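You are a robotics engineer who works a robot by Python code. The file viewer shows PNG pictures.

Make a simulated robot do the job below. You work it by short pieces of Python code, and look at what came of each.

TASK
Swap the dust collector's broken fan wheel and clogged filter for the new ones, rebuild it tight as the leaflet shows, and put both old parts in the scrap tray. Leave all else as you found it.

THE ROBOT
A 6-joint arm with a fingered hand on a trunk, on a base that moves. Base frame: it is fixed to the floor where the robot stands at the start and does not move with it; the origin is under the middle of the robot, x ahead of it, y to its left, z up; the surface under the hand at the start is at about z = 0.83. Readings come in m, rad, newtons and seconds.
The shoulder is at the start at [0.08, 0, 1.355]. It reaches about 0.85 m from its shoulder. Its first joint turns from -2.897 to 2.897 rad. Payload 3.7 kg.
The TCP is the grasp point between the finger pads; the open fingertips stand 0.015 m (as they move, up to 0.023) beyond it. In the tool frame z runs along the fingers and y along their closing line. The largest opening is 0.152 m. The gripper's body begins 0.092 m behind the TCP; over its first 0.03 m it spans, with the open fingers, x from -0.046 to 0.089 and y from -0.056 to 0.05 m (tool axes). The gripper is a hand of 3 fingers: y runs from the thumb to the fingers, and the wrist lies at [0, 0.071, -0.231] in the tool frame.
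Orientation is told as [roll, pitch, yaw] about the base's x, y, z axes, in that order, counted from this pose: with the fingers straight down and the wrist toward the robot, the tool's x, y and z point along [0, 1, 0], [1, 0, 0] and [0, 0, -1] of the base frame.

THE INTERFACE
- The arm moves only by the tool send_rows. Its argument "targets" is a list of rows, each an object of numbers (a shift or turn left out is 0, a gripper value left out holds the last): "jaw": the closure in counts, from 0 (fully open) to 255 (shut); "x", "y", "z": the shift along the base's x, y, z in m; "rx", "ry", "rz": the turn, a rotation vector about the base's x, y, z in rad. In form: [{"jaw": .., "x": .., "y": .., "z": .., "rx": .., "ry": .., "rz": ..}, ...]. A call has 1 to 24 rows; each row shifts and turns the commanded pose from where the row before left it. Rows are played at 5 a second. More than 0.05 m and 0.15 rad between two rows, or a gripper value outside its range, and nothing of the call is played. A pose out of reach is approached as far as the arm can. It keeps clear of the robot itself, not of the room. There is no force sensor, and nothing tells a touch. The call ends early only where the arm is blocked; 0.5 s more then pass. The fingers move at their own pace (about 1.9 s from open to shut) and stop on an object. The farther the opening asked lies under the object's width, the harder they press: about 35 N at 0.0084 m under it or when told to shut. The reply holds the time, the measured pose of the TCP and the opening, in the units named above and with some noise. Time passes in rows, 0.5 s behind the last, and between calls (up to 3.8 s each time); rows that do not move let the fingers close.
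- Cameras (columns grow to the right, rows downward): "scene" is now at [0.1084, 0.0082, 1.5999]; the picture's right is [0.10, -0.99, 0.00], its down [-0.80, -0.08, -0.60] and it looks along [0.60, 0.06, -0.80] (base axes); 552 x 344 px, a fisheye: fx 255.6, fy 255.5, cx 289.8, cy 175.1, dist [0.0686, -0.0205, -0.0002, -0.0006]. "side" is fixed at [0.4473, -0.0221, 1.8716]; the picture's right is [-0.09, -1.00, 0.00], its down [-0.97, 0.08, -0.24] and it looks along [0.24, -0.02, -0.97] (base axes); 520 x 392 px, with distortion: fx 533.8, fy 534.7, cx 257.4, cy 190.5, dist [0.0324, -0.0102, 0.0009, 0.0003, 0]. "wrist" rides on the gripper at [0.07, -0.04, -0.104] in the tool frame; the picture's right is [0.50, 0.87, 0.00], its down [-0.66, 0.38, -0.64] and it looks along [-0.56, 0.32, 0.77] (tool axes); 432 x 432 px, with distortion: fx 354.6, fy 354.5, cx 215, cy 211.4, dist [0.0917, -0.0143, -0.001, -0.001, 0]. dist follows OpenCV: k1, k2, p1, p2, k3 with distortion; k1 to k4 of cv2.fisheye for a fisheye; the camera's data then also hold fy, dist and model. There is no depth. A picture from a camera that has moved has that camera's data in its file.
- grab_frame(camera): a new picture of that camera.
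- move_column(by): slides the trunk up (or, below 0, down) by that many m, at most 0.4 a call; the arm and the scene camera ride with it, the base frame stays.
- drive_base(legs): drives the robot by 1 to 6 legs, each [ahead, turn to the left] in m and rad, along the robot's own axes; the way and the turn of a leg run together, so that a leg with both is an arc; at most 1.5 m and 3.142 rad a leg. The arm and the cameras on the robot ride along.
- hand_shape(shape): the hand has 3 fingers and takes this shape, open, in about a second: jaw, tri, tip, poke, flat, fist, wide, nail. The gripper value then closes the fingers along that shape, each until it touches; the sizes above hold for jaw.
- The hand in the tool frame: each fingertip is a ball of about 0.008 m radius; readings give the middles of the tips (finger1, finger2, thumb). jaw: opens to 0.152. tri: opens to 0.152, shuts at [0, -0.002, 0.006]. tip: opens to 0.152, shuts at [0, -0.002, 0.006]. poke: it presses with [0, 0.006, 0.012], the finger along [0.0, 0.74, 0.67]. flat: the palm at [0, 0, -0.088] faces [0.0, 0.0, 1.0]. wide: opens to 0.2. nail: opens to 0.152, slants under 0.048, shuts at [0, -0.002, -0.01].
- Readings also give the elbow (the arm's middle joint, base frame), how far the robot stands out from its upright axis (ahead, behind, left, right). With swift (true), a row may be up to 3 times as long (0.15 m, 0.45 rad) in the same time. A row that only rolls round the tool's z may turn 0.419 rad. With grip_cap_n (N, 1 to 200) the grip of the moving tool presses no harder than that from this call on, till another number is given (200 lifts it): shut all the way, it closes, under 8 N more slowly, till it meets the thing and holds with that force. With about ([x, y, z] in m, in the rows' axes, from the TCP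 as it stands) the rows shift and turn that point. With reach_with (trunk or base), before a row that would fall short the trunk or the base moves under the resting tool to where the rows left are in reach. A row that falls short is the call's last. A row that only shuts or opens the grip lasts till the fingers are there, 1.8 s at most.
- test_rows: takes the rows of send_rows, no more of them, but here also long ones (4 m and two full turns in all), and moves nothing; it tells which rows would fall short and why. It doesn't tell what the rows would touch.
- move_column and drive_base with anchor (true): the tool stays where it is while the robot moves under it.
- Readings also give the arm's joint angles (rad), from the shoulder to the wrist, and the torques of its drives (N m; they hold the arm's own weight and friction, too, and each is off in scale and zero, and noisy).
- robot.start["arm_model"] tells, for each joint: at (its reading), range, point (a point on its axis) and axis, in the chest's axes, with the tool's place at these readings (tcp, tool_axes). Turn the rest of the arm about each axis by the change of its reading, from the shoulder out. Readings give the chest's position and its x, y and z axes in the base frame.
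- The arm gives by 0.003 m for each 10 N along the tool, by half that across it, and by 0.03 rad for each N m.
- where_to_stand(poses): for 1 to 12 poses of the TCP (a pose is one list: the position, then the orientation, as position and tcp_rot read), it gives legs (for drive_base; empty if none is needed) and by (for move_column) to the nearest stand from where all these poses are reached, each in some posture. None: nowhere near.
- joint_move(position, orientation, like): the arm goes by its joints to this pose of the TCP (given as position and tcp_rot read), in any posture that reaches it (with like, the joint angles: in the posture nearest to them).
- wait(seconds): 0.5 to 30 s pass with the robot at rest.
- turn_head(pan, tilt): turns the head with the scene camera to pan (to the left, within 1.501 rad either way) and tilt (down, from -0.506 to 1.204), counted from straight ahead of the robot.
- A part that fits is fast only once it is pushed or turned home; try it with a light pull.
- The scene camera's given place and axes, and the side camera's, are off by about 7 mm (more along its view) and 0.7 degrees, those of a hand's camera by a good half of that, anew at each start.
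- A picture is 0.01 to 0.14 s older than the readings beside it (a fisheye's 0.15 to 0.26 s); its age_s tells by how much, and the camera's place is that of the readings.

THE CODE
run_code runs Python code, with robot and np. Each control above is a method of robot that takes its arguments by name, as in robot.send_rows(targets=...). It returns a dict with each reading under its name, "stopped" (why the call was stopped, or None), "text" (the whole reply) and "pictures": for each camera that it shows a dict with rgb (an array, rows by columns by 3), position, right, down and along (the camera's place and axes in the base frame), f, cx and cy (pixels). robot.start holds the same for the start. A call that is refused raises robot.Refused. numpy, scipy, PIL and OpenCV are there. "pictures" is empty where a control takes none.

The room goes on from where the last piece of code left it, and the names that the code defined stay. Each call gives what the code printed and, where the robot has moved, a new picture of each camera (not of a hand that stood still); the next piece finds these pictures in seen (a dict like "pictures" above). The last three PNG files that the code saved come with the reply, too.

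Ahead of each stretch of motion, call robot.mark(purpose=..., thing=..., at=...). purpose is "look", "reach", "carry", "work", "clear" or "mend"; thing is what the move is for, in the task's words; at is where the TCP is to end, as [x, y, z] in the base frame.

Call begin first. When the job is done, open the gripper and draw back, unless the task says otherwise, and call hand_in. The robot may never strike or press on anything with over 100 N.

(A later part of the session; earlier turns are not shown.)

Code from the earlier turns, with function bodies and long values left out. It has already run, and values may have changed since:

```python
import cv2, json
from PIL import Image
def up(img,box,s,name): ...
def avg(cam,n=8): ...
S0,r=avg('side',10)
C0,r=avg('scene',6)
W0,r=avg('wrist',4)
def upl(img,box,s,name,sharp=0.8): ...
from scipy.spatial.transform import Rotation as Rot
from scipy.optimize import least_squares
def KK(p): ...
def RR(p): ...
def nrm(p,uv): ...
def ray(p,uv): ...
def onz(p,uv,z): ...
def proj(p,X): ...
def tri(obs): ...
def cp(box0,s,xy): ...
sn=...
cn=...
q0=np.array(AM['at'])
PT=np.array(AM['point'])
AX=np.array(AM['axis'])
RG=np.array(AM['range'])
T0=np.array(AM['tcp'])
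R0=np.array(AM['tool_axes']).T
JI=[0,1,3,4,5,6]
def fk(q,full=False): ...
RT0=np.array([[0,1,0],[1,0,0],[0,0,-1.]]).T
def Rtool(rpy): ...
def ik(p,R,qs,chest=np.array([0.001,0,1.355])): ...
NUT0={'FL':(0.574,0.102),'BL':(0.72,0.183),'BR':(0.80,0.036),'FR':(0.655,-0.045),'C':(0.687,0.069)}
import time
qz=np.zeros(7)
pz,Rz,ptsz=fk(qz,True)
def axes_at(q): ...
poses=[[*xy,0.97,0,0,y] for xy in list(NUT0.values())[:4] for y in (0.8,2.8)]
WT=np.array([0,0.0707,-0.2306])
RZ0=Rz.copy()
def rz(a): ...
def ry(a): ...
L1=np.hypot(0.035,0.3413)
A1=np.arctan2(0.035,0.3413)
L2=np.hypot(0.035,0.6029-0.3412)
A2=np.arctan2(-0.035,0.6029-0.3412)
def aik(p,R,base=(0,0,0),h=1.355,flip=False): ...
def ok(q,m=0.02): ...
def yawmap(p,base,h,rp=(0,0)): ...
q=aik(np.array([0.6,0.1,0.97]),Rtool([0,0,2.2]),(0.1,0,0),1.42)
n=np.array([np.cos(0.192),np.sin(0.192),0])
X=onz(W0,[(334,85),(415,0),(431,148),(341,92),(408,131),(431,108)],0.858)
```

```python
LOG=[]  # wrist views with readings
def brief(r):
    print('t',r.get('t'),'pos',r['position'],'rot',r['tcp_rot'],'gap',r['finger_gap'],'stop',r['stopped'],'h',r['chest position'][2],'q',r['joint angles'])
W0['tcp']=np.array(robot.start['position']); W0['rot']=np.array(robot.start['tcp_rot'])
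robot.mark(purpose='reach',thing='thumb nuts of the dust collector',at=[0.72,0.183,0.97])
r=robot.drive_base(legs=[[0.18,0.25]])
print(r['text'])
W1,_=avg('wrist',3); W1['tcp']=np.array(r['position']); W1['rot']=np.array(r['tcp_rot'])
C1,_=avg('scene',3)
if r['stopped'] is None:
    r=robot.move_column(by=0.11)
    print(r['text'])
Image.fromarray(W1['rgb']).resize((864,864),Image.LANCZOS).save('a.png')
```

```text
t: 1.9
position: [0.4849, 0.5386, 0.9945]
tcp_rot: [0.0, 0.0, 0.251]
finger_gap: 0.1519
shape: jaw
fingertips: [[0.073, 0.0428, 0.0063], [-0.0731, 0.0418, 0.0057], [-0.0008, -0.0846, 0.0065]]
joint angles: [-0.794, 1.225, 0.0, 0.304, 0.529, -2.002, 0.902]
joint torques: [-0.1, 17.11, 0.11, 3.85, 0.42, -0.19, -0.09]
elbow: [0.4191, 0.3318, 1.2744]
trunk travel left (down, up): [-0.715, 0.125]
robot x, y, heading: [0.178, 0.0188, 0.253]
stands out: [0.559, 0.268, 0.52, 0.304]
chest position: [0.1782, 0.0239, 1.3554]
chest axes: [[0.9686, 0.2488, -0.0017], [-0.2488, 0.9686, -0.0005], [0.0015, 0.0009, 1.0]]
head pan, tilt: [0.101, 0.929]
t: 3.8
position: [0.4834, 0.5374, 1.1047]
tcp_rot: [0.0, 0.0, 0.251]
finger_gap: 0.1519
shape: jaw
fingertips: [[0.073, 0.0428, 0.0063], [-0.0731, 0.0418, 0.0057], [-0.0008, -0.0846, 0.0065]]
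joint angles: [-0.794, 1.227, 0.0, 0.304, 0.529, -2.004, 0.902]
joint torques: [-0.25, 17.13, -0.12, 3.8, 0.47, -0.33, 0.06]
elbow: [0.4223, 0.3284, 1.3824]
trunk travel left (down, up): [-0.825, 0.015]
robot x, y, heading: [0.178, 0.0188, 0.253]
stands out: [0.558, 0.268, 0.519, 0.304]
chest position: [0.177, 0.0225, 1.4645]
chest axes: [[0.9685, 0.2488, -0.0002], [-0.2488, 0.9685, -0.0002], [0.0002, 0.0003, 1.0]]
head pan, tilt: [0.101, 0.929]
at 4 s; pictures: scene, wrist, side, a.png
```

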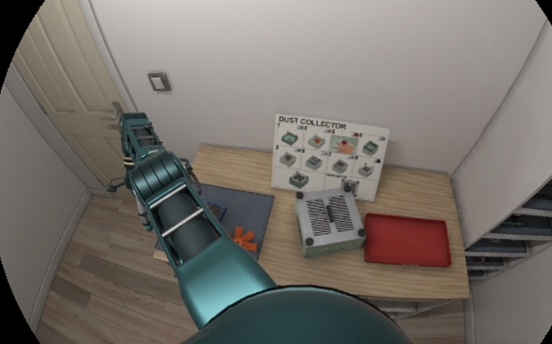

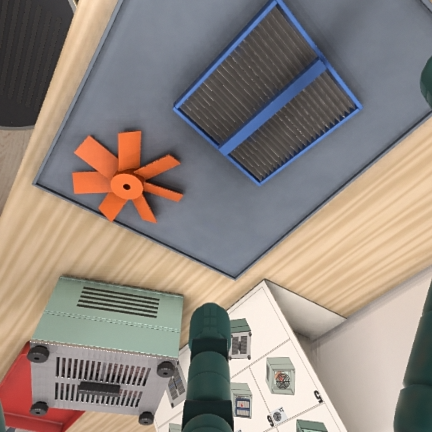

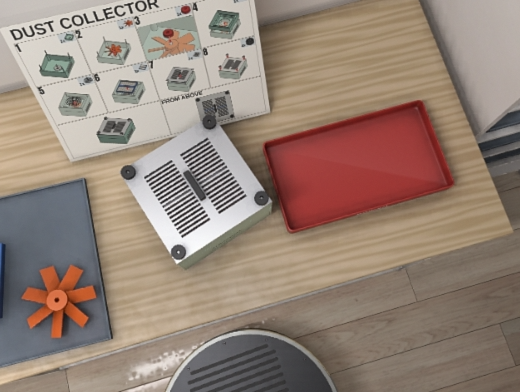

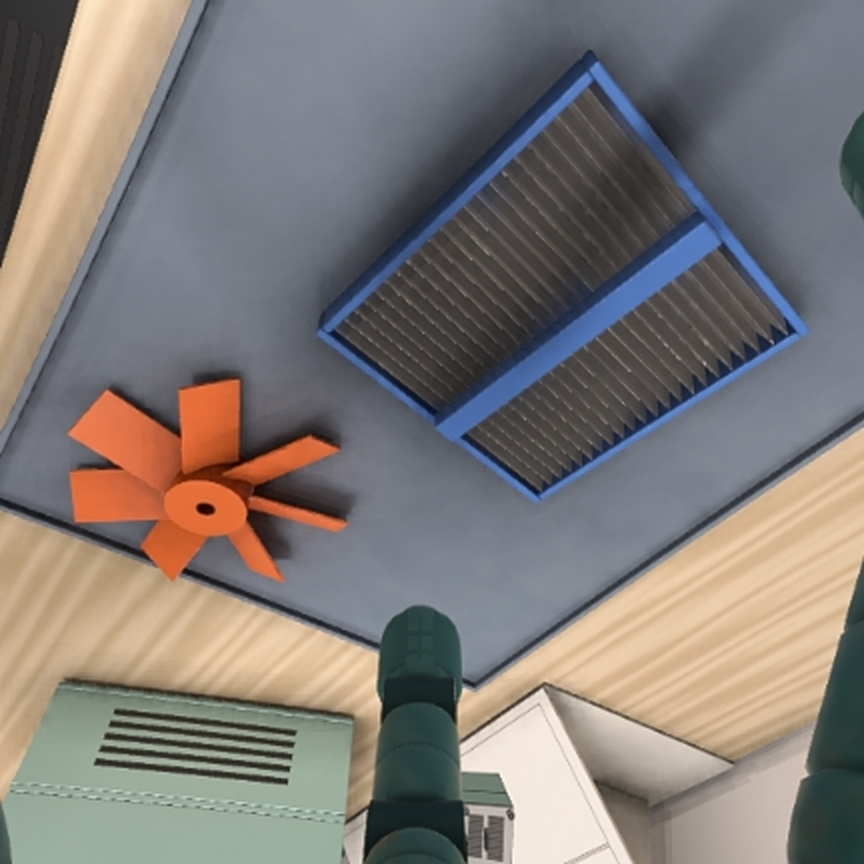

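```python
def avg(cam,n=6,verbose=False):
    ims=[];ps=[];Rs=[]
    for i in range(n):
        p=robot.grab_frame(camera=cam)['pictures'][cam]
        ims.append(p['rgb'].astype(np.float32)); ps.append(p['position']); Rs.append(RR(p))
    q=dict(p); q['fl']=np.mean(ims,0); q['rgb']=np.clip(q['fl']+.5,0,255).astype(np.uint8)
    q['position']=np.mean(ps,0); Rm=Rot.from_matrix(np.array(Rs)).mean(); M=Rm.as_matrix()
    q['right'],q['down'],q['along']=M.T
    if verbose: print(np.array(ps), (Rot.from_matrix(np.array(Rs))*Rm.inv()).as_rotvec().std(0))
    return q
t=time.time()
W2=avg('wrist',8,True); C2=avg('scene',4,True); print(time.time()-t)
W2['tcp']=np.array(r['position']); W2['rot']=np.array(r['tcp_rot'])
def camintool(p,pos,rot):
    R=Rtool(rot); return R.T@(p['position']-pos), R.T@RR(p)
for p in (W0,W1,W2): print(camintool(p,p['tcp'],p['rot']))
upl(W2['fl'],(0,260,340,432),4,'a.png',0.3)
upl(W2['fl'],(160,0,380,200),5,'b.png',0.3)
upl(C2['fl'],(140,100,480,310),4,'c.png',0.3)
```

```text
[[0.4279 0.5949 1.209 ]
 [0.4279 0.5949 1.209 ]
 [0.4279 0.5949 1.209 ]
 [0.4279 0.5949 1.209 ]
 [0.4279 0.5949 1.209 ]
 [0.4279 0.5949 1.209 ]
 [0.4279 0.5949 1.209 ]
 [0.4279 0.5949 1.209 ]] [0. 0. 0.]
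[[0.2803 0.0571 1.7091]
 [0.2803 0.0571 1.7091]
 [0.2803 0.0571 1.7091]
 [0.2803 0.0571 1.7091]] [0. 0. 0.]
5.717910289764404
(array([ 0.0698, -0.0417, -0.1027]), array([[ 0.5015, -0.6632, -0.5556],
       [ 0.8652,  0.3839,  0.3226],
       [-0.0007, -0.6425,  0.7663]]))
(array([ 0.0704, -0.0411, -0.1039]), array([[ 0.5007, -0.6622, -0.5575],
       [ 0.8656,  0.3839,  0.3215],
       [ 0.0012, -0.6436,  0.7654]]))
(array([ 0.0695, -0.0395, -0.1043]), array([[ 0.5   , -0.6632, -0.557 ],
       [ 0.866 ,  0.3827,  0.3218],
       [-0.0003, -0.6432,  0.7657]]))
at 4 s; pictures: a.png, b.png, c.png
```

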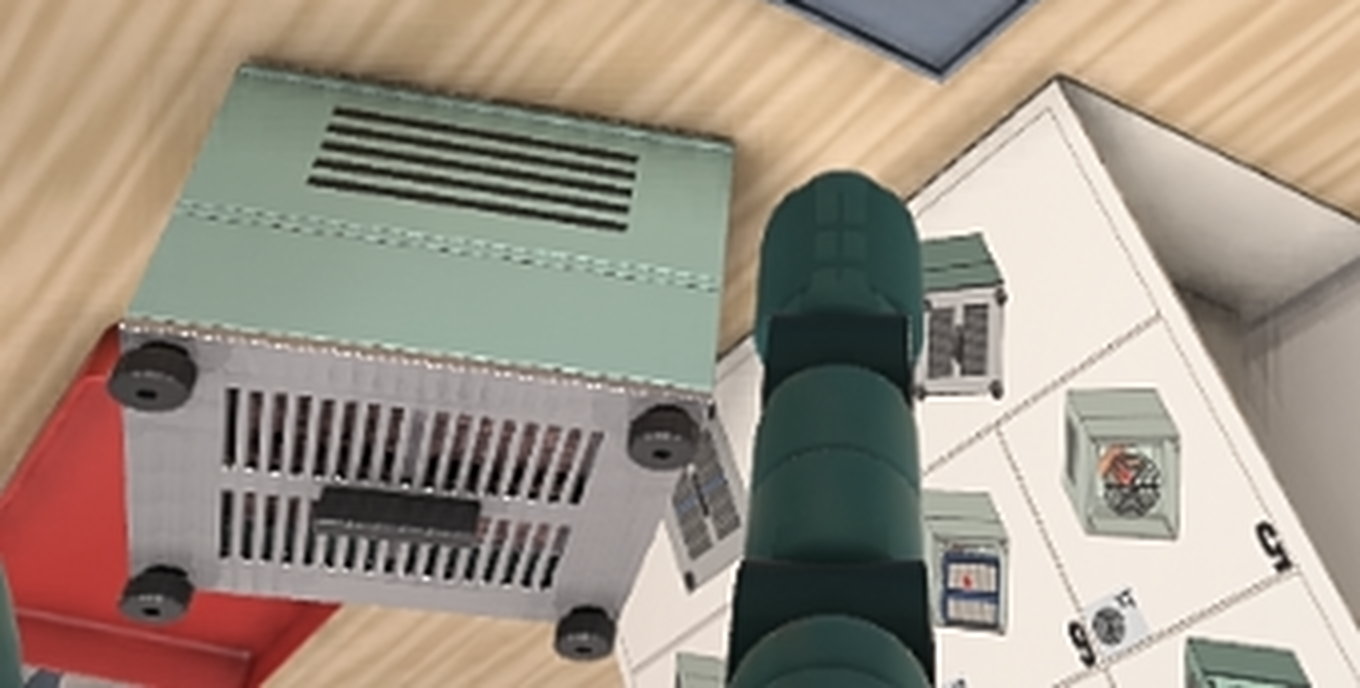

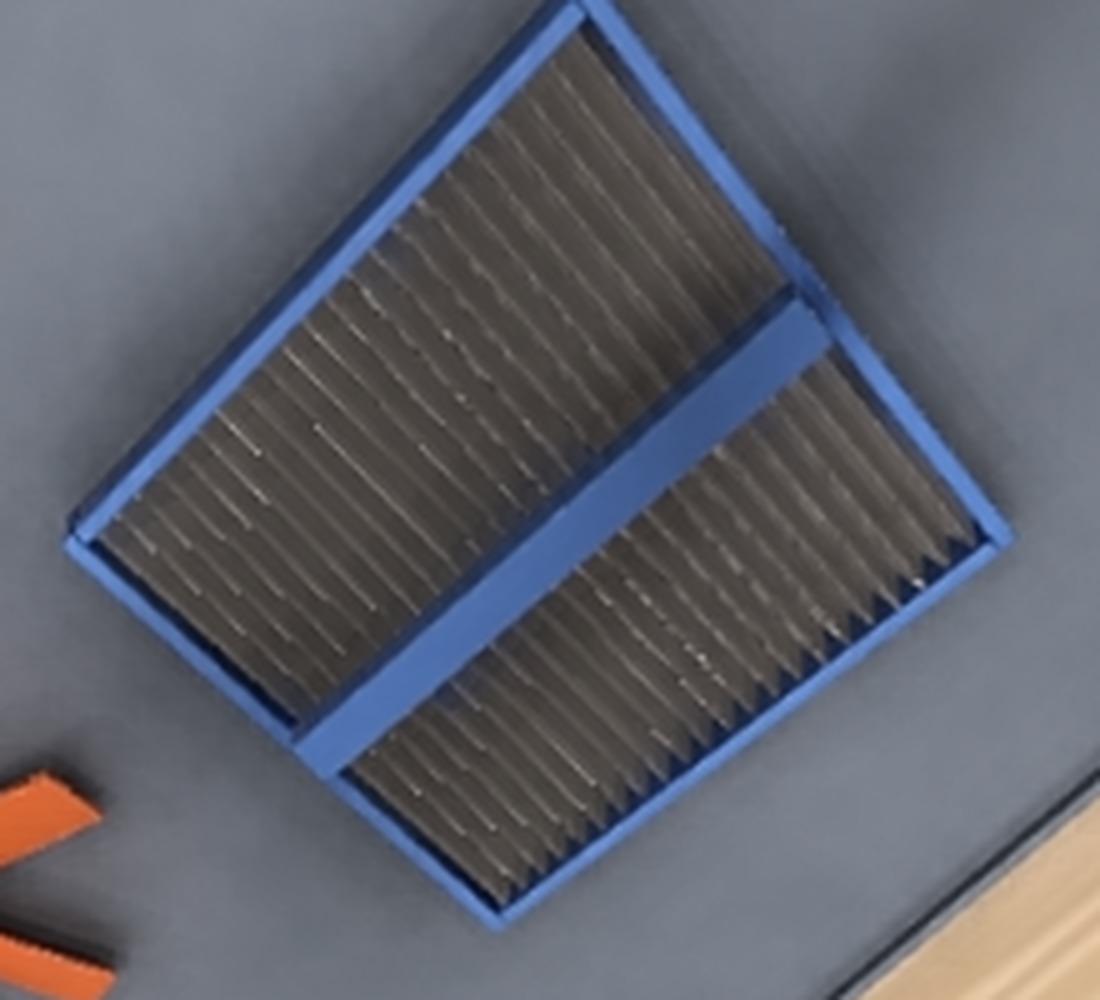

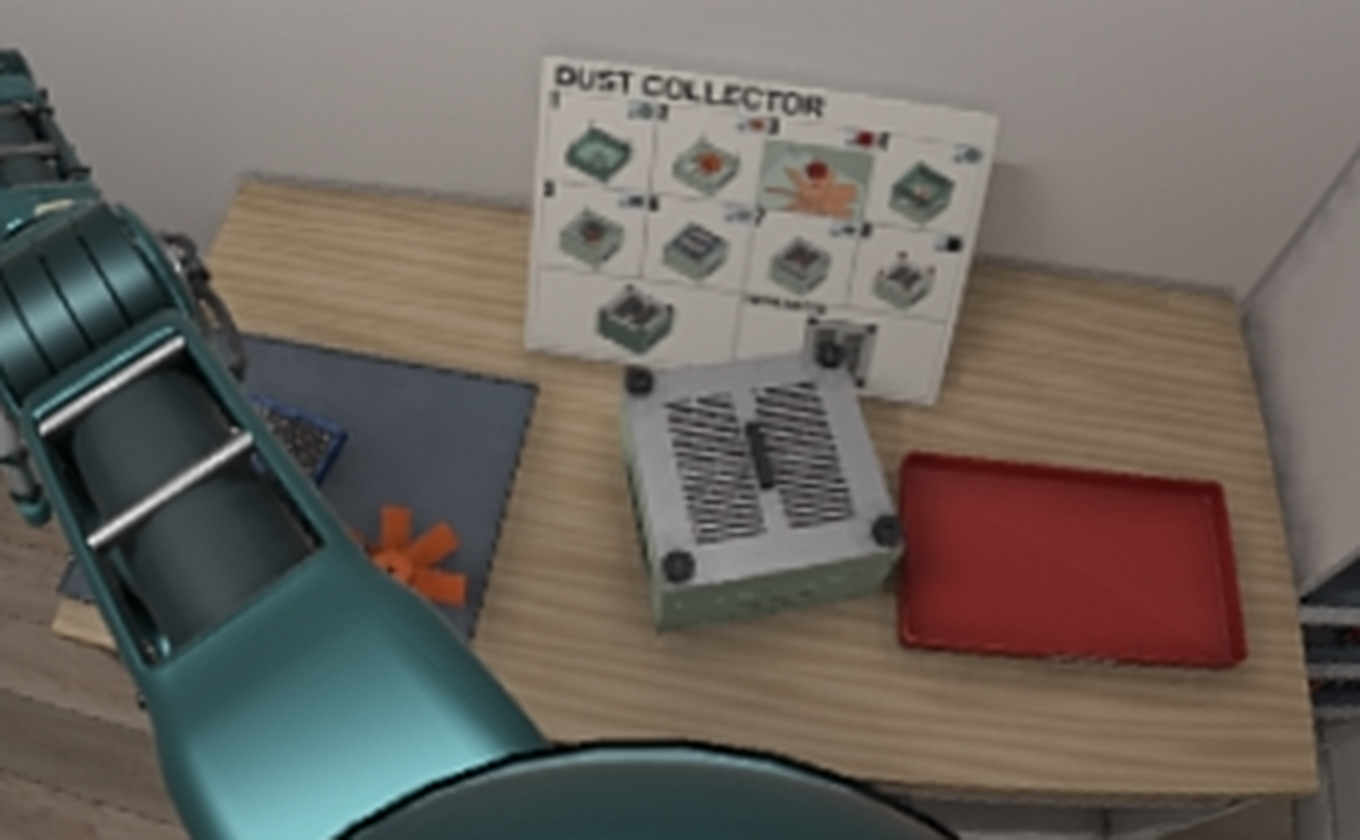

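```python
def corner(p,uv,w=2):
    g=cv2.cvtColor(p['fl'],cv2.COLOR_RGB2GRAY).astype(np.float32)
    c=np.array([uv],np.float32).reshape(-1,1,2)
    cv2.cornerSubPix(g,c,(w,w),(-1,-1),(3,30,0.01)); return c.ravel()
def dark(p,uv,r=4):
    g=p['fl'].mean(2); x,y=int(round(uv[0])),int(round(uv[1]))
    s=g[y-r:y+r+1,x-r:x+r+1]; w=np.clip((np.median(np.r_[s[0],s[-1],s[:,0],s[:,-1]])-s),0,None); w[w<0.25*w.max()]=0
    Y,X=np.mgrid[y-r:y+r+1,x-r:x+r+1]; return ((w*X).sum()/w.sum(),(w*Y).sum()/w.sum())
a=lambda xy:cp((0,260),4,xy); b=lambda xy:cp((160,0),5,xy); c=lambda xy:cp((140,100),4,xy); w1=lambda xy:cp((0,0),2,xy); w0=lambda xy:cp((130,0),3,xy); s5=lambda xy:cp((100,100),5,xy); sb=lambda xy:cp((0,160),5,xy); c7=lambda xy:cp((205,55),7,xy)
OBS={
 'FL':[(S0,sn['FL']),(C0,cn['FL']),(W2,a((146,393))),(C2,c((678,567)))],
 'BL':[(S0,sn['BL']),(C0,cn['BL']),(W2,a((662,453))),(C2,c((638,381)))],
 'BR':[(S0,sn['BR']),(C0,cn['BR']),(W2,a((583,646))),(C2,c((829,353)))],
 'FR':[(S0,sn['FR']),(C0,cn['FR']),(W2,a((151,607))),(C2,c((886,531)))],
 'fan':[(S0,dark(S0,(56.5,299.5))),(W0,dark(W0,(269,214.5),7)),(W1,dark(W1,w1((205,509)),7)),(W2,dark(W2,(126.5,186.5),6))],
 'matFR':[(S0,sb((558,893))),(W0,w0((55,700))),(W2,(33,184))],
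 'matBR':[(S0,sb((423,90))),(W0,w0((847,918))),(W1,w1((473,688))),(W2,a((941,81))),(C2,c((537,385))),(C0,(233.3,150.7))],
 'leafBL':[(S0,(71.3,161.3)),(W1,w1((546,684))),(W2,a((1059,75))),(C2,c((526,349))),(C0,c7((168,626)))],
 'baseFL':[(W2,a((240,63))),(W1,w1((62,680))),(W0,w0((167,986)))],
 'baseBL':[(W2,a((735,143))),(W1,w1((353,716))),(W0,w0((616,995)))],
 'fFR':[(W0,w0((612,268))),(W1,w1((318,332))),(W2,b((65,545)))],
 'fBR':[(W1,w1((538,502))),(W2,b((498,930))),(S0,sb((10,413)))],
 'fBL':[(W1,w1((808,332))),(W2,b((1015,538)))],
 'lidFL':[(S0,s5((385,820))),(C0,c7((478,880))),(W2,a((120,330)))],
}
def camkey(p): return 'C' if p['model']=='fisheye' else ('S' if p['f']>500 else 'W')
CAL={k:np.zeros(6) for k in 'CSW'}
def corr(p,cal=None):
    d=(cal or CAL)[camkey(p)]; R=RR(p); q=dict(p)
    q['position']=p['position']+R@d[:3]; M=R@Rot.from_rotvec(d[3:]).as_matrix(); q['right'],q['down'],q['along']=M.T
    return q
def bundle(OBS,extra=None,verbose=True):
    names=list(OBS); X0=np.array([tri([(corr(p),uv) for p,uv in OBS[k]])[0] for k in names])
    flat=[(i,camkey(p),np.array(p['position']),RR(p),nrm(p,uv)[0],p['f']) for i,k in enumerate(names) for p,uv in OBS[k]]
    sig={'C':(0.007,0.012),'S':(0.007,0.012),'W':(0.004,0.007)}
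    def f(x):
        cal={k:x[6*i:6*i+6] for i,k in enumerate('CSW')}; X=x[18:].reshape(-1,3); out=[]
        dR={k:Rot.from_rotvec(cal[k][3:]).as_matrix() for k in cal}
        for i,k,o,R,n,ff in flat:
            cc=(R.T@(X[i]-o)-cal[k][:3])@dR[k]
            out+=list((cc[:2]/cc[2]-n)*ff/0.6)
        for k in 'CSW': out+=list(cal[k][:3]/sig[k][0])+list(cal[k][3:]/sig[k][1])
        if extra: out+=list(extra(cal,dict(zip(names,X))))
        return np.array(out)
    s=least_squares(f,np.r_[CAL['C'],CAL['S'],CAL['W'],X0.ravel()],loss='soft_l1',x_scale=0.005)
    for i,k in enumerate('CSW'): CAL[k]=s.x[6*i:6*i+6]
    X=dict(zip(names,s.x[18:].reshape(-1,3)))
    sd=np.sqrt(np.diag(np.linalg.inv(s.jac.T@s.jac)))
    if verbose:
        for i,k in enumerate('CSW'): print(k,CAL[k],sd[6*i:6*i+6])
        for i,k in enumerate(names): print(k,X[k],sd[18+3*i:21+3*i],[tuple(np.round(proj(corr(p),X[k])-uv,1).tolist()) for p,uv in OBS[k]])
    return X
X=bundle(OBS)
```

```text
C [-0.0013 -0.0031  0.0072 -0.0048  0.0066  0.0027] [0.0054 0.0057 0.0049 0.0063 0.0065 0.0057]
S [ 0.0042 -0.0006 -0.0015  0.0108 -0.0044  0.0021] [0.0064 0.0057 0.0054 0.0067 0.0062 0.0056]
W [ 0.0104  0.002   0.0012  0.0066 -0.0049  0.0004] [0.0036 0.0031 0.0035 0.0049 0.0043 0.0039]
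FL [0.5875 0.1025 0.9585] [0.0048 0.0039 0.0043] [(0.1, -0.0), (-0.2, -0.1), (-0.1, -0.1), (0.0, -0.3)]
BL [0.7391 0.1855 0.9587] [0.0051 0.0043 0.0044] [(-0.3, -0.1), (0.1, -0.1), (-0.3, -0.2), (0.4, -0.3)]
BR [0.8215 0.0345 0.9586] [0.0059 0.0049 0.0047] [(-0.1, 0.2), (0.1, 0.3), (0.4, 0.3), (0.2, 0.3)]
FR [ 0.6698 -0.0481  0.9582] [0.0055 0.0046 0.0046] [(0.1, 0.4), (0.0, 0.6), (0.5, 0.4), (0.0, -0.1)]
fan [0.5341 0.3454 0.8602] [0.0042 0.0033 0.0043] [(0.1, 0.1), (-0.0, -0.1), (0.3, 0.2), (-0.3, -0.1)]
matFR [0.4563 0.2513 0.8383] [0.0042 0.0034 0.0045] [(0.1, 0.0), (0.3, -0.1), (-0.4, 0.1)]
matBR [0.7722 0.2998 0.8386] [0.0053 0.0043 0.0045] [(0.0, 0.1), (-0.9, 0.0), (1.2, 0.6), (0.0, -0.5), (0.1, -0.2), (-0.3, 0.0)]
leafBL [0.8125 0.3289 0.8302] [0.0055 0.0044 0.0046] [(-0.3, -0.2), (-0.3, 0.1), (0.2, -0.0), (-0.0, 0.0), (0.3, 0.5)]
baseFL [0.5706 0.1067 0.8306] [0.005 0.006 0.005] [(0.7, -0.2), (-0.2, -0.1), (-0.2, 0.3)]
baseBL [0.7454 0.2032 0.8307] [0.0064 0.0057 0.005 ] [(-0.2, -0.5), (0.5, 0.1), (-0.2, 0.2)]
fFR [0.5138 0.4546 0.847 ] [0.0041 0.0031 0.0046] [(0.2, 0.5), (0.2, -0.2), (-0.4, -0.4)]
fBR [0.6538 0.4544 0.8501] [0.0046 0.0036 0.0045] [(-0.1, 0.1), (0.1, -0.2), (-0.0, -0.1)]
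fBL [0.6568 0.594  0.8478] [0.0051 0.0035 0.0056] [(0.1, -0.1), (-0.1, 0.1)]
lidFL [0.5698 0.1075 0.9452] [0.0048 0.004  0.0043] [(0.3, -0.3), (-1.1, -0.3), (-0.2, -0.2)]
at 4 s; pictures: none, as the robot has not moved
```

```python
from scipy.spatial.transform import Slerp
c30,s30=np.cos(np.pi/6),0.5; c40,s40=np.cos(np.radians(40)),np.sin(np.radians(40))
RC=np.array([[s30,c30,0],[-c30*c40,s30*c40,-s40],[-c30*s40,s30*s40,c40]]).T
PC=np.array([0.0698,-0.0403,-0.104])
def tcp_of(p):
    R=RR(p)@RC.T; return p['position']-R@PC, R
def rpy(R): return Rot.from_matrix(R@RT0.T).as_euler('xyz')
ST={'r':r,'jaw':0}
RD=[]
def look(n=3):
    p=avg('wrist',n); p['P'],p['R']=tcp_of(p); p['tips']=np.array(ST['r']['fingertips']); p['gap']=ST['r']['finger_gap']; LOG.append(p); return p
def here():
    p=robot.grab_frame(camera='wrist')['pictures']['wrist']; return tcp_of(p)
BASE=(0.177,0.0225,0.2515)
def ease(n):
    # trapezoid speed with short ramps
    v=np.ones(n); k=min(3,(n-1)//2)
    for i in range(k): v[i]=v[-1-i]=(i+1)/(k+1)
    return np.r_[0,np.cumsum(v)]/v.sum()
def plan(P0,R0_,wps,v=0.04,w=0.13,rnd=0.04):
    """wps: list of (pos,R); corners rounded; returns list of poses"""
    Ps=[np.array(P0,float)]+[np.array(a,float) for a,_ in wps]; Rs=[R0_]+[b for _,b in wps]
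    dense=[];dr=[]
    for i in range(len(wps)):
        rv=Rot.from_matrix(Rs[i+1]@Rs[i].T).as_rotvec()
        L=max(np.linalg.norm(Ps[i+1]-Ps[i])/v,np.linalg.norm(rv)/w); m=max(2,int(L*20))
        for s in np.arange(m)/m:
            dense.append(Ps[i]+(Ps[i+1]-Ps[i])*s); dr.append(Rot.from_rotvec(rv*s).as_matrix()@Rs[i])
    dense.append(Ps[-1]); dr.append(Rs[-1]); dense=np.array(dense)
    k=int(rnd/v*10)
    if k>0 and len(wps)>1:
        sm=dense.copy()
        for i in range(len(dense)):
            kk=min(k,i,len(dense)-1-i); sm[i]=dense[i-kk:i+kk+1].mean(0)
        dense=sm
    tot=(len(dense)-1)/20
    n=max(1,int(np.ceil(tot)))
    while np.diff(ease(n)).max()*tot>1.02: n+=1
    out=[]
    for s in ease(n)[1:]:
        f=s*(len(dense)-1); i=min(int(f),len(dense)-2); u=f-i
        rv=Rot.from_matrix(dr[i+1]@dr[i].T).as_rotvec()
        out.append((dense[i]*(1-u)+dense[i+1]*u,Rot.from_rotvec(rv*u).as_matrix()@dr[i]))
    return out
def torows(P0,R0_,poses,jaw=None,jfrom=0.0,jto=1.0):
    rows=[];P,R=P0,R0_; n=len(poses)
    for i,(p,Rn) in enumerate(poses):
        d=p-P; rv=Rot.from_matrix(Rn@R.T).as_rotvec()
        row=dict(zip(('x','y','z','rx','ry','rz'),[float(x) for x in np.r_[d,rv]]))
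        if jaw is not None:
            u=np.clip(((i+1)/n-jfrom)/max(1e-6,jto-jfrom),0,1); row['jaw']=float(ST['jaw']+(jaw-ST['jaw'])*u)
        rows.append(row); P,R=p,Rn
    return rows
def check(poses,h=None):
    h=h or ST['r']['chest position'][2]
    return ''.join('#' if ok(aik(p,R,BASE,h)) else '.' for p,R in poses)
def send(rows,**kw):
    for i in range(0,len(rows),24):
        r=robot.send_rows(targets=rows[i:i+24],**kw); ST['r']=r
        for x in rows[i:i+24]:
            if 'jaw' in x: ST['jaw']=x['jaw']
        if r['stopped']: print('STOPPED',r['stopped'],r['text']); break
    return r
def Y(deg,roll=0,pitch=0): return Rtool([roll,pitch,np.radians(deg)])
def state():
    P,R=here(); r=ST['r']; RD.append((P,R,r))
    print('t',r['t'],'P',P,'rpy',np.degrees(rpy(R)).round(2),'read',r['position'],'gap',r['finger_gap'],'h',r['chest position'][2],'q',r['joint angles']); return P,R
P,R=state()
poses=plan(P,R,[((0.62,0.33,1.07),Y(-65)),((0.735,0.185,1.04),Y(-140))])
print(len(poses),check(poses))
rows=torows(P,R,poses,jaw=150)
print(robot.test_rows(targets=rows[:24])['text'])
for k in ('FL','BL','BR','FR'):
    for h in (1.36,1.40,1.44,1.465,1.48): print(k,h,yawmap([*X[k][:2],0.965],BASE,h))
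```

```text
t 3.8 P [0.4843 0.5373 1.105 ] rpy [-0.02 -0.03 14.38] read [0.4834, 0.5374, 1.1047] gap 0.1519 h 1.4645 q [-0.794, 1.227, 0.0, 0.304, 0.529, -2.004, 0.902]
24 ..........##############
would fall short: row 2, 3, 4, 5, 6, 7, 8, 9, 10, 11, 12, 13, 14, 15, 16 (row 2: joint 5 at its end (1 is at the shoulder); short by 0.013 m and 0.07 rad; another posture of the arm reaches the last pose; with reach_with the robot looks for a place from which the rows are in reach)
fingertips at the last pose, as now bent (base frame): [[0.749, 0.103, 1.036], [0.655, 0.215, 1.036], [0.799, 0.24, 1.036]]
FL 1.36 ...####.........................####.
FL 1.4 #.#######.....................#######
FL 1.44 #.########...................########
FL 1.465 #.#########.................#########
FL 1.48 #.#########.................#########
BL 1.36 #..#########.................########
BL 1.4 #..##########..............##########
BL 1.44 #..############..........############
BL 1.465 #..###########............###########
BL 1.48 #..##########..............##########
BR 1.36 .#########................##########.
BR 1.4 .########...................########.
BR 1.44 .#######.....................#######.
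BR 1.465 .######.......................######.
BR 1.48 .#####........................######.
FR 1.36 #######.....................######..#
FR 1.4 ########...................#######..#
FR 1.44 #########.................########..#
FR 1.465 ##########...............#########..#
FR 1.48 ##########..............###########.#
at 4 s; pictures: scene, wrist, side
```

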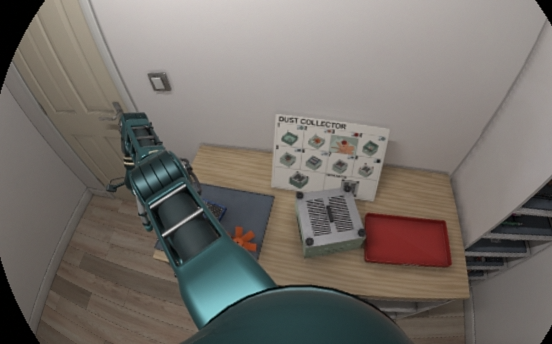

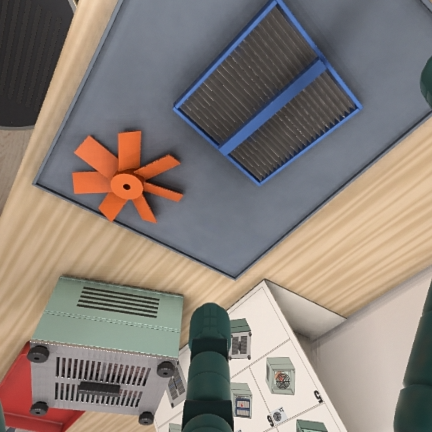

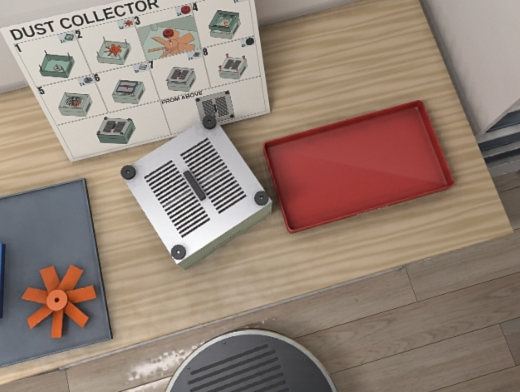

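```python
def wfk(q,h=None):
    h=h or ST['r']['chest position'][2]; B=rz(BASE[2]); p,R=fk(q); return B@p+np.array([BASE[0],BASE[1],h]),B@R
def jplan(qa,qb,m=12): return [wfk(qa+(qb-qa)*s) for s in np.linspace(0,1,m+1)[1:]]
qa=np.array(ST['r']['joint angles']); print(wfk(qa)[0],P)
tgt=(np.array([0.735,0.185,1.02]),Y(-143))
qb=aik(*tgt,BASE,1.4645); print(qb)
wps=jplan(qa,qb); wps[-1]=tgt
for p_,R_ in wps: print(p_,np.degrees(rpy(R_)).round(0))
poses=plan(P,R,wps,w=0.14,rnd=0)
print(len(poses),check(poses))
rows=torows(P,R,poses,jaw=140,jfrom=0.3)
print(robot.test_rows(targets=rows[:24])['text'])
```

```text
[0.4836 0.538  1.1066] [0.4843 0.5373 1.105 ]
[ 0.0198  0.4602  0.      1.5369  0.2685 -1.3499  2.7566]
[0.5311 0.5187 1.0912] [-2. -4.  2.]
[0.5737 0.494  1.0778] [ -4.  -8. -10.]
[0.6109 0.4651 1.0662] [ -4. -12. -23.]
[0.6423 0.4332 1.0559] [ -3. -15. -37.]
[0.6679 0.3995 1.0468] [ -2. -16. -51.]
[0.6882 0.3654 1.0387] [ -0. -17. -65.]
[0.7036 0.3316 1.0316] [  1. -16. -79.]
[0.7149 0.2989 1.0257] [  3. -15. -92.]
[0.723  0.2678 1.0213] [   4.  -12. -106.]
[0.7286 0.2385 1.0186] [   3.   -8. -118.]
[0.7325 0.2109 1.018 ] [   2.   -4. -131.]
[0.735 0.185 1.02 ] [   0.    0. -143.]
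23 ..#####################
every row is in reach
fingertips at the last pose, as now bent (base frame): [[0.744, 0.102, 1.015], [0.656, 0.219, 1.015], [0.801, 0.236, 1.015]]
at 4 s; pictures: scene, wrist, side
```

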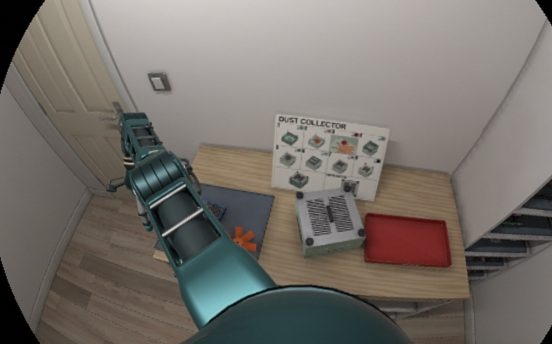

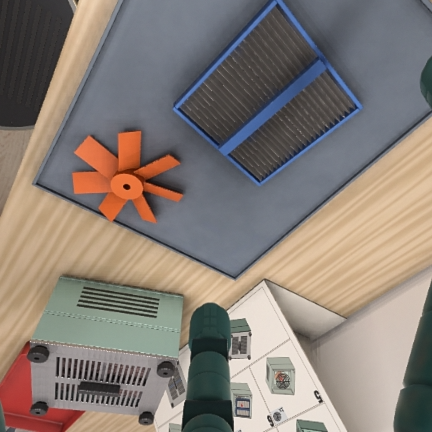

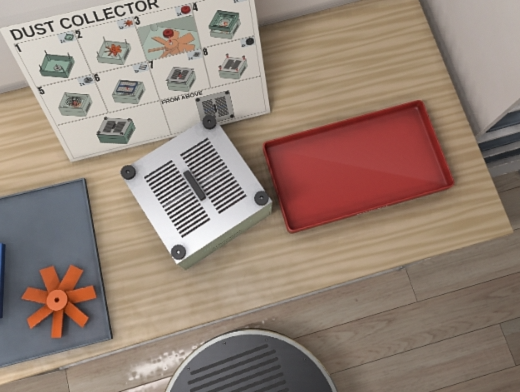

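```python
robot.mark(purpose='reach',thing='rear left thumb nut',at=[0.739,0.185,0.962])
poses=plan(P,R,wps[:8],w=0.14,rnd=0)
send(torows(P,R,poses,jaw=110,jfrom=0.2))
P,R=state(); W3=look()
poses=plan(P,R,wps[8:],w=0.14,rnd=0)
r=send(torows(P,R,poses,jaw=160))
P,R=state(); W4=look()
print(W3['tips'],W3['gap'],W4['tips'],W4['gap'], r['pictures'].keys())
upl(W3['fl'],(0,0,432,432),2,'a.png',0.2)
upl(W4['fl'],(0,0,432,432),2,'b.png',0.2)
```

```text
t 7.5 P [0.7128 0.2995 1.0261] rpy [  2.82 -14.78 -92.28] read [0.7139, 0.2998, 1.0268] gap 0.0837 h 1.4646 q [-0.257, 0.716, 0.0, 1.131, 0.353, -1.573, 2.143]
t 9.9 P [0.7345 0.1855 1.019 ] rpy [   0.18   -0.03 -142.87] read [0.7354, 0.1847, 1.0198] gap 0.0567 h 1.4646 q [0.019, 0.461, 0.0, 1.536, 0.267, -1.349, 2.754]
[[ 0.0428  0.0255  0.0065]
 [-0.0426  0.0252  0.0067]
 [ 0.     -0.0511  0.0057]] 0.0837 [[ 0.0309  0.0179  0.0061]
 [-0.0315  0.0172  0.0054]
 [ 0.0004 -0.036   0.0061]] 0.0567 dict_keys([])
at 10 s; pictures: scene, wrist, side, a.png, b.png
```

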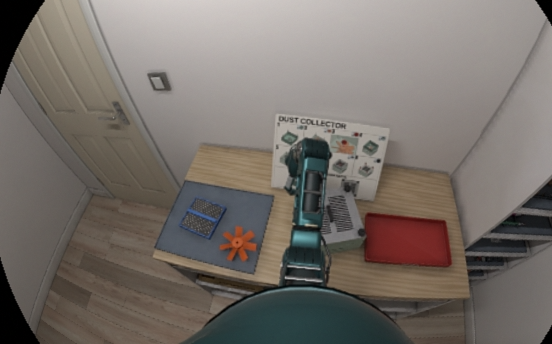

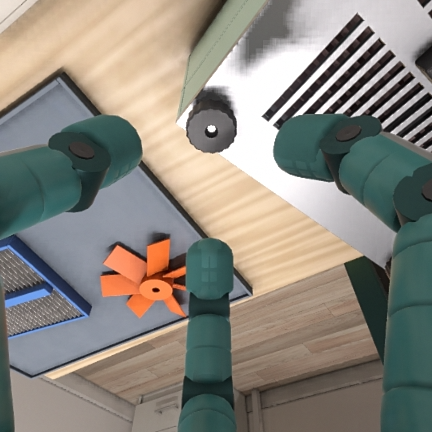

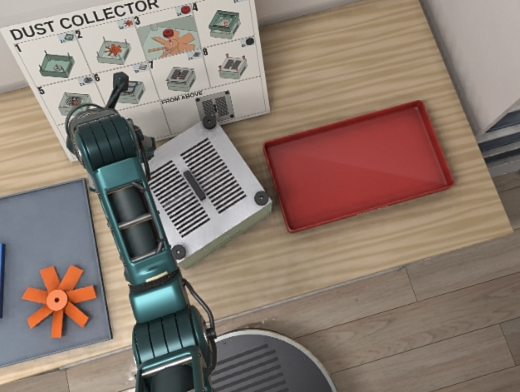

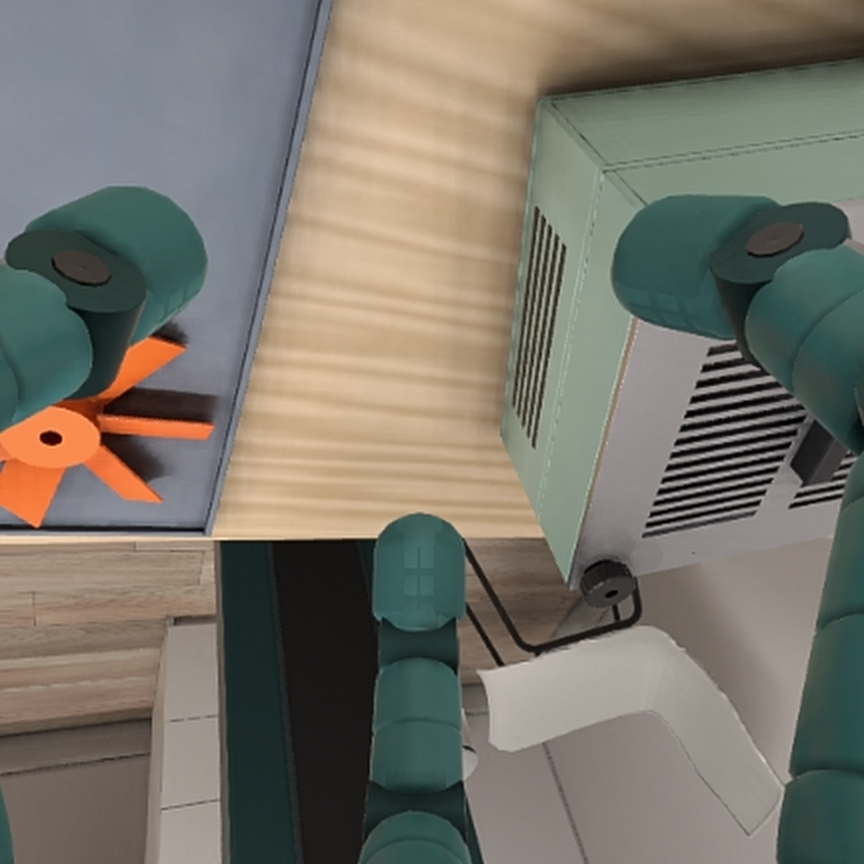

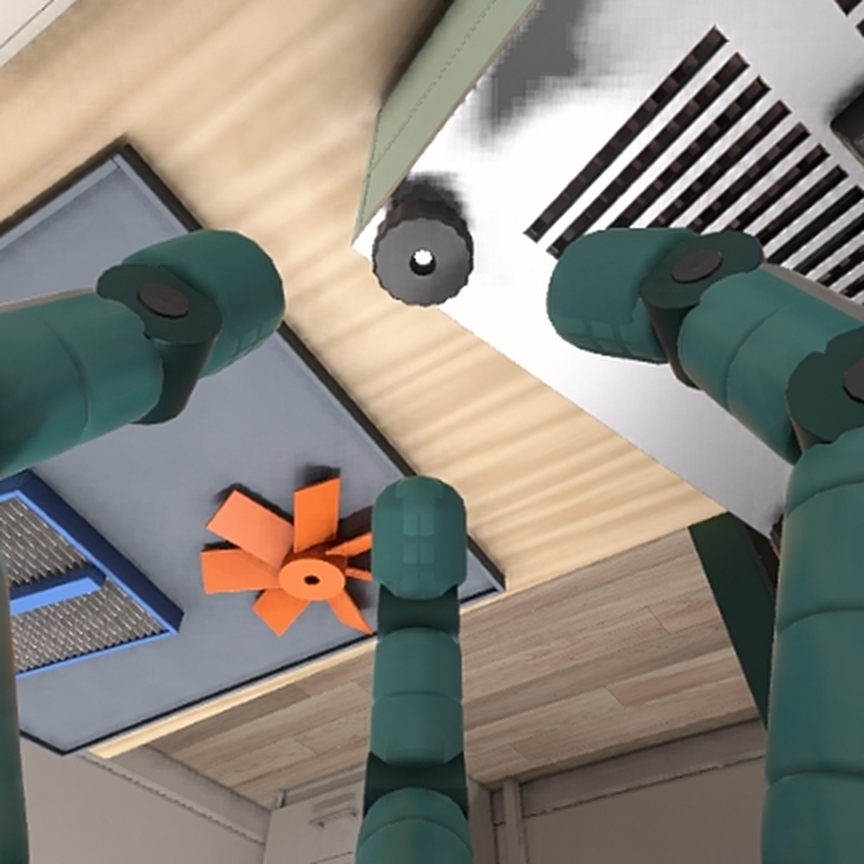

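```python
upl(W4['fl'],(165,75,255,165),10,'a.png',0.2)
upl(W3['fl'],(260,250,350,320),10,'b.png',0.2)
upl(W4['fl'],(0,220,270,390),4,'c.png',0.2)
```

```text
at 10 s; pictures: a.png, b.png, c.png
```

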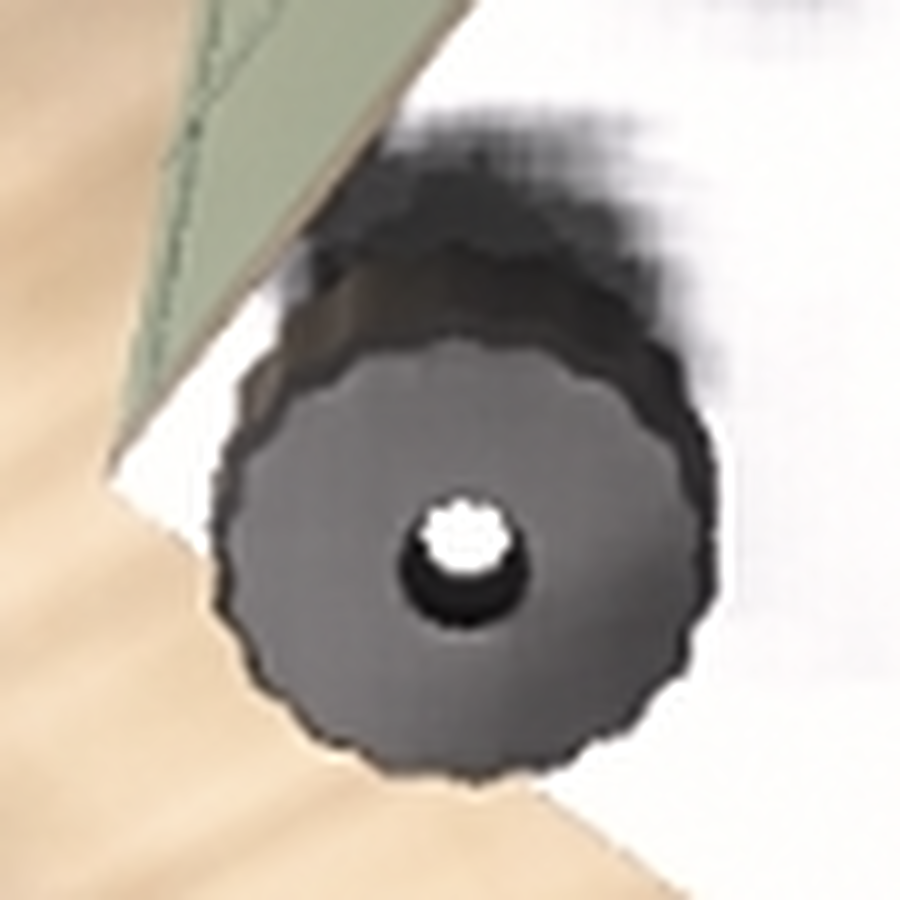

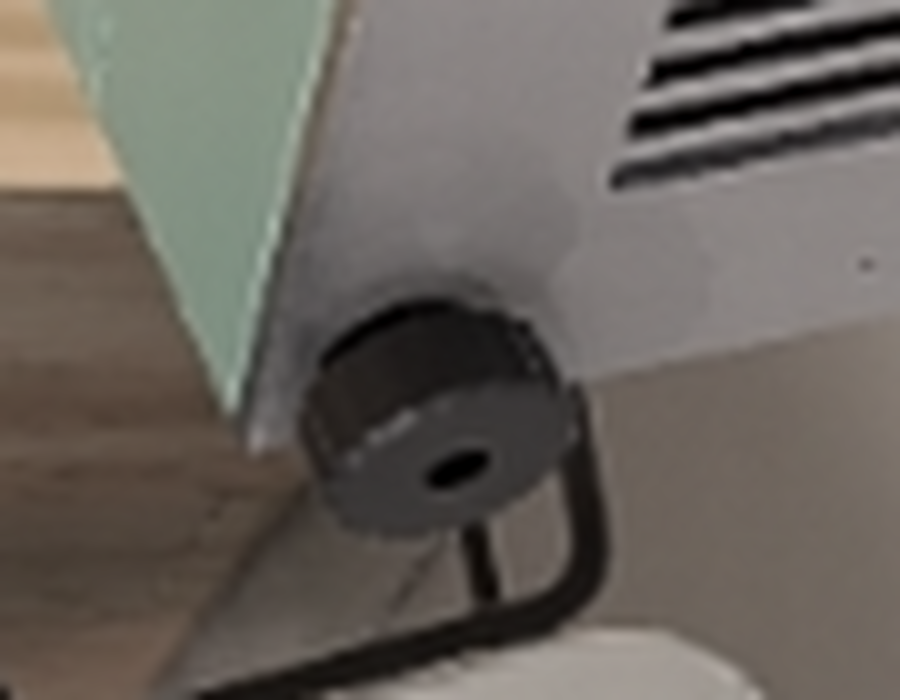

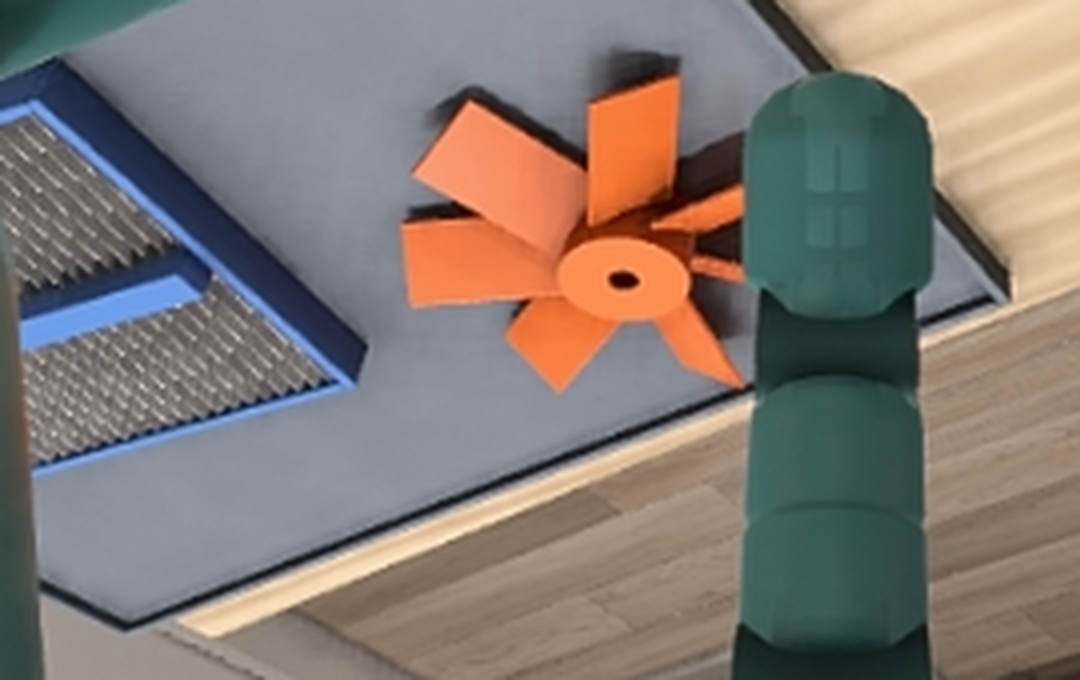

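```python
A4=lambda xy:cp((165,75),10,xy); B3=lambda xy:cp((260,250),10,xy); C4=lambda xy:cp((0,220),4,xy); h2=lambda xy:cp((0,0),2,xy)
OBS['BL'].append((W4,A4((465,565))))
OBS['FL'].append((W3,B3((457,468))))
OBS['fan']+= [(W4,C4((624,279))),(W3,dark(W3,h2((51,437)),7))]
OBS['lidFL'].append((W3,B3((250,455))))
OBS['lidBL']=[(W4,A4((108,482))),(W2,a((713,400)))]
OBS['fFR'].append((W4,C4((357,386))))
OBS['fBR'].append((W4,C4((33,98))))
OBS['matFR']+=[(W4,C4((1008,304))),(W3,h2((209,535)))]
OBS['baseBL'].append((W3,h2((539,96))))
OBS['baseFL'].append((W3,h2((501,435))))
OBS['slotBL']=[(W4,h2((526,236))),(S0,s5((219,386))),(W2,a((604,431)))]
OBS['slotFL']=[(W3,B3((610,190))),(S0,s5((411,690))),(W2,a((227,388)))]
W0['pre']=True; C0['pre']=True
PRE=np.zeros(3)
def corr(p,cal=None):
    d=(cal or CAL)[camkey(p)]; R=RR(p); q=dict(p); o=np.array(p['position'])
    if p.get('pre'): o=rz(PRE[2])@o+[PRE[0],PRE[1],0]; R=rz(PRE[2])@R
    q['position']=o+R@d[:3]; M=R@Rot.from_rotvec(d[3:]).as_matrix(); q['right'],q['down'],q['along']=M.T
    return q
# finger symmetry: mirrored pin discs and the far finger's mid line
SYM=[(W4,h2((158,299)),h2((697,266))),(W3,h2((81,267)),h2((775,240)))]
MID=[(W4,C4((838,170)),0.155),(W3,h2((420,572)),0.165),(W2,a((838,240)),0.19),(W4,C4((835,560)),0.125)]
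NM=np.array([s30,c30,0])
def bundle(OBS,verbose=True,wsym=1.0):
    global PRE
    names=list(OBS); X0=np.array([tri([(corr(p),uv) for p,uv in OBS[k]])[0] for k in names])
    flat=[(i,camkey(p),np.array(p['position']),RR(p),nrm(p,uv)[0],p['f'],p.get('pre',False)) for i,k in enumerate(names) for p,uv in OBS[k]]
    sig={'C':(0.007,0.012),'S':(0.007,0.012),'W':(0.004,0.007)}
    mid=[(np.r_[nrm(p,uv)[0],1]*d) for p,uv,d in MID]
    def f(x):
        cal={k:x[6*i:6*i+6] for i,k in enumerate('CSW')}; pre=x[18:21]; X=x[21:].reshape(-1,3); out=[]
        dR={k:Rot.from_rotvec(cal[k][3:]).as_matrix() for k in cal}; Z=rz(pre[2])
        for i,k,o,R,n,ff,pr in flat:
            if pr: o=Z@o+[pre[0],pre[1],0]; R=Z@R
            cc=(R.T@(X[i]-o)-cal[k][:3])@dR[k]
            e=np.hypot(0.6,ff*0.0004/cc[2])
            out+=list((cc[:2]/cc[2]-n)*ff/e)
        for k in 'CSW': out+=list(cal[k][:3]/sig[k][0])+list(cal[k][3:]/sig[k][1])
        out+=list(pre/[0.005,0.005,0.008])
        for m in mid: out.append(wsym*NM@(PC+RC@(cal['W'][:3]+dR['W']@m))/0.0007)
        return np.array(out)
    s=least_squares(f,np.r_[CAL['C'],CAL['S'],CAL['W'],PRE,X0.ravel()],loss='soft_l1',x_scale=0.005)
    for i,k in enumerate('CSW'): CAL[k]=s.x[6*i:6*i+6]
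    PRE=s.x[18:21]
    X=dict(zip(names,s.x[21:].reshape(-1,3)))
    sd=np.sqrt(np.diag(np.linalg.inv(s.jac.T@s.jac)))
    for i,k in enumerate('CSW'): print(k,CAL[k],sd[6*i:6*i+6])
    print('pre',PRE,'mid',s.fun[-len(mid):])
    if verbose:
        for i,k in enumerate(names): print(k,X[k],sd[21+3*i:24+3*i],[tuple(np.round(proj(corr(p),X[k])-uv,1).tolist()) for p,uv in OBS[k]])
    return X
X=bundle(OBS)
```

```text
C [-0.0012 -0.0011  0.003  -0.0092  0.0035 -0.0018] [0.005  0.0051 0.0038 0.0057 0.0055 0.005 ]
S [ 0.006  -0.0024 -0.0034  0.0029 -0.0048 -0.0007] [0.0055 0.0049 0.0048 0.0049 0.0056 0.0042]
W [ 0.0026 -0.0036 -0.0004  0.0068 -0.0006 -0.0047] [0.0007 0.0029 0.0017 0.0027 0.002  0.0033]
pre [-0.001   0.0012 -0.0064] mid [ 0.0716  0.3359 -0.5033  0.6928]
FL [0.5817 0.1016 0.9562] [0.0011 0.0014 0.003 ] [(0.2, -0.0), (-0.1, -0.1), (-0.2, 0.1), (0.0, -0.3), (-0.3, -0.1)]
BL [0.7338 0.1852 0.9553] [0.0013 0.0008 0.0031] [(-0.1, -0.3), (0.1, -0.1), (0.2, -0.4), (0.5, -0.3), (0.2, 0.3)]
BR [0.8166 0.0343 0.9555] [0.0023 0.0017 0.0031] [(-0.1, 0.1), (-0.0, 0.2), (0.3, 0.2), (0.3, 0.4)]
FR [ 0.665  -0.0491  0.9553] [0.0019 0.002  0.0031] [(0.1, 0.2), (-0.0, 0.4), (0.4, 0.3), (-0.0, 0.0)]
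fan [0.5266 0.3452 0.858 ] [0.0005 0.0005 0.0033] [(0.3, 0.1), (-0.0, -0.2), (0.7, 0.1), (0.1, -0.2), (0.0, 1.2), (0.6, 0.1)]
matFR [0.4487 0.2519 0.8379] [0.0007 0.0009 0.0033] [(-0.7, 0.0), (0.0, 0.4), (-0.7, -0.2), (-0.1, -0.1), (0.1, -0.5)]
matBR [0.7651 0.2998 0.8361] [0.0016 0.0011 0.0035] [(0.1, 0.1), (-0.6, -0.2), (1.0, 0.8), (-0.2, -0.3), (0.1, -0.2), (-0.5, 0.1)]
leafBL [0.8055 0.3294 0.8273] [0.0018 0.0012 0.0035] [(-0.3, -0.3), (-0.3, 0.0), (0.2, 0.0), (0.1, -0.1), (0.1, 0.5)]
baseFL [0.5637 0.1067 0.8287] [0.001  0.0016 0.0033] [(0.3, -0.3), (-0.7, -0.1), (0.1, 0.6), (-0.1, -0.3)]
baseBL [0.74   0.2015 0.8269] [0.0013 0.0011 0.0033] [(-0.4, -0.2), (0.3, 0.1), (-0.0, 0.2), (-0.0, -0.1)]
fFR [0.5045 0.4551 0.8483] [0.0009 0.0007 0.0032] [(0.3, -0.0), (0.0, 0.4), (-0.4, -0.5), (0.0, -0.2)]
fBR [0.6453 0.4547 0.8484] [0.0007 0.0009 0.0032] [(0.2, 0.3), (0.3, -0.1), (-0.0, 0.2), (0.5, -0.0)]
fBL [0.6475 0.5938 0.8455] [0.0039 0.0014 0.0054] [(0.1, -0.1), (-0.1, 0.1)]
lidFL [0.5635 0.1071 0.943 ] [0.001  0.0015 0.003 ] [(0.1, -0.2), (-1.1, -0.3), (-0.4, -0.2), (0.1, -0.1)]
lidBL [0.7396 0.2041 0.9416] [0.0013 0.0008 0.0031] [(-0.0, -0.0), (-0.0, 0.0)]
slotBL [0.7245 0.1597 0.9422] [0.0014 0.0008 0.0031] [(-0.3, -0.2), (0.1, 0.3), (-0.2, 0.2)]
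slotFL [0.6087 0.0959 0.9426] [0.0012 0.0015 0.0031] [(-0.2, 0.0), (0.1, -0.4), (-0.1, 0.1)]
at 10 s; pictures: none, as the robot has not moved
```

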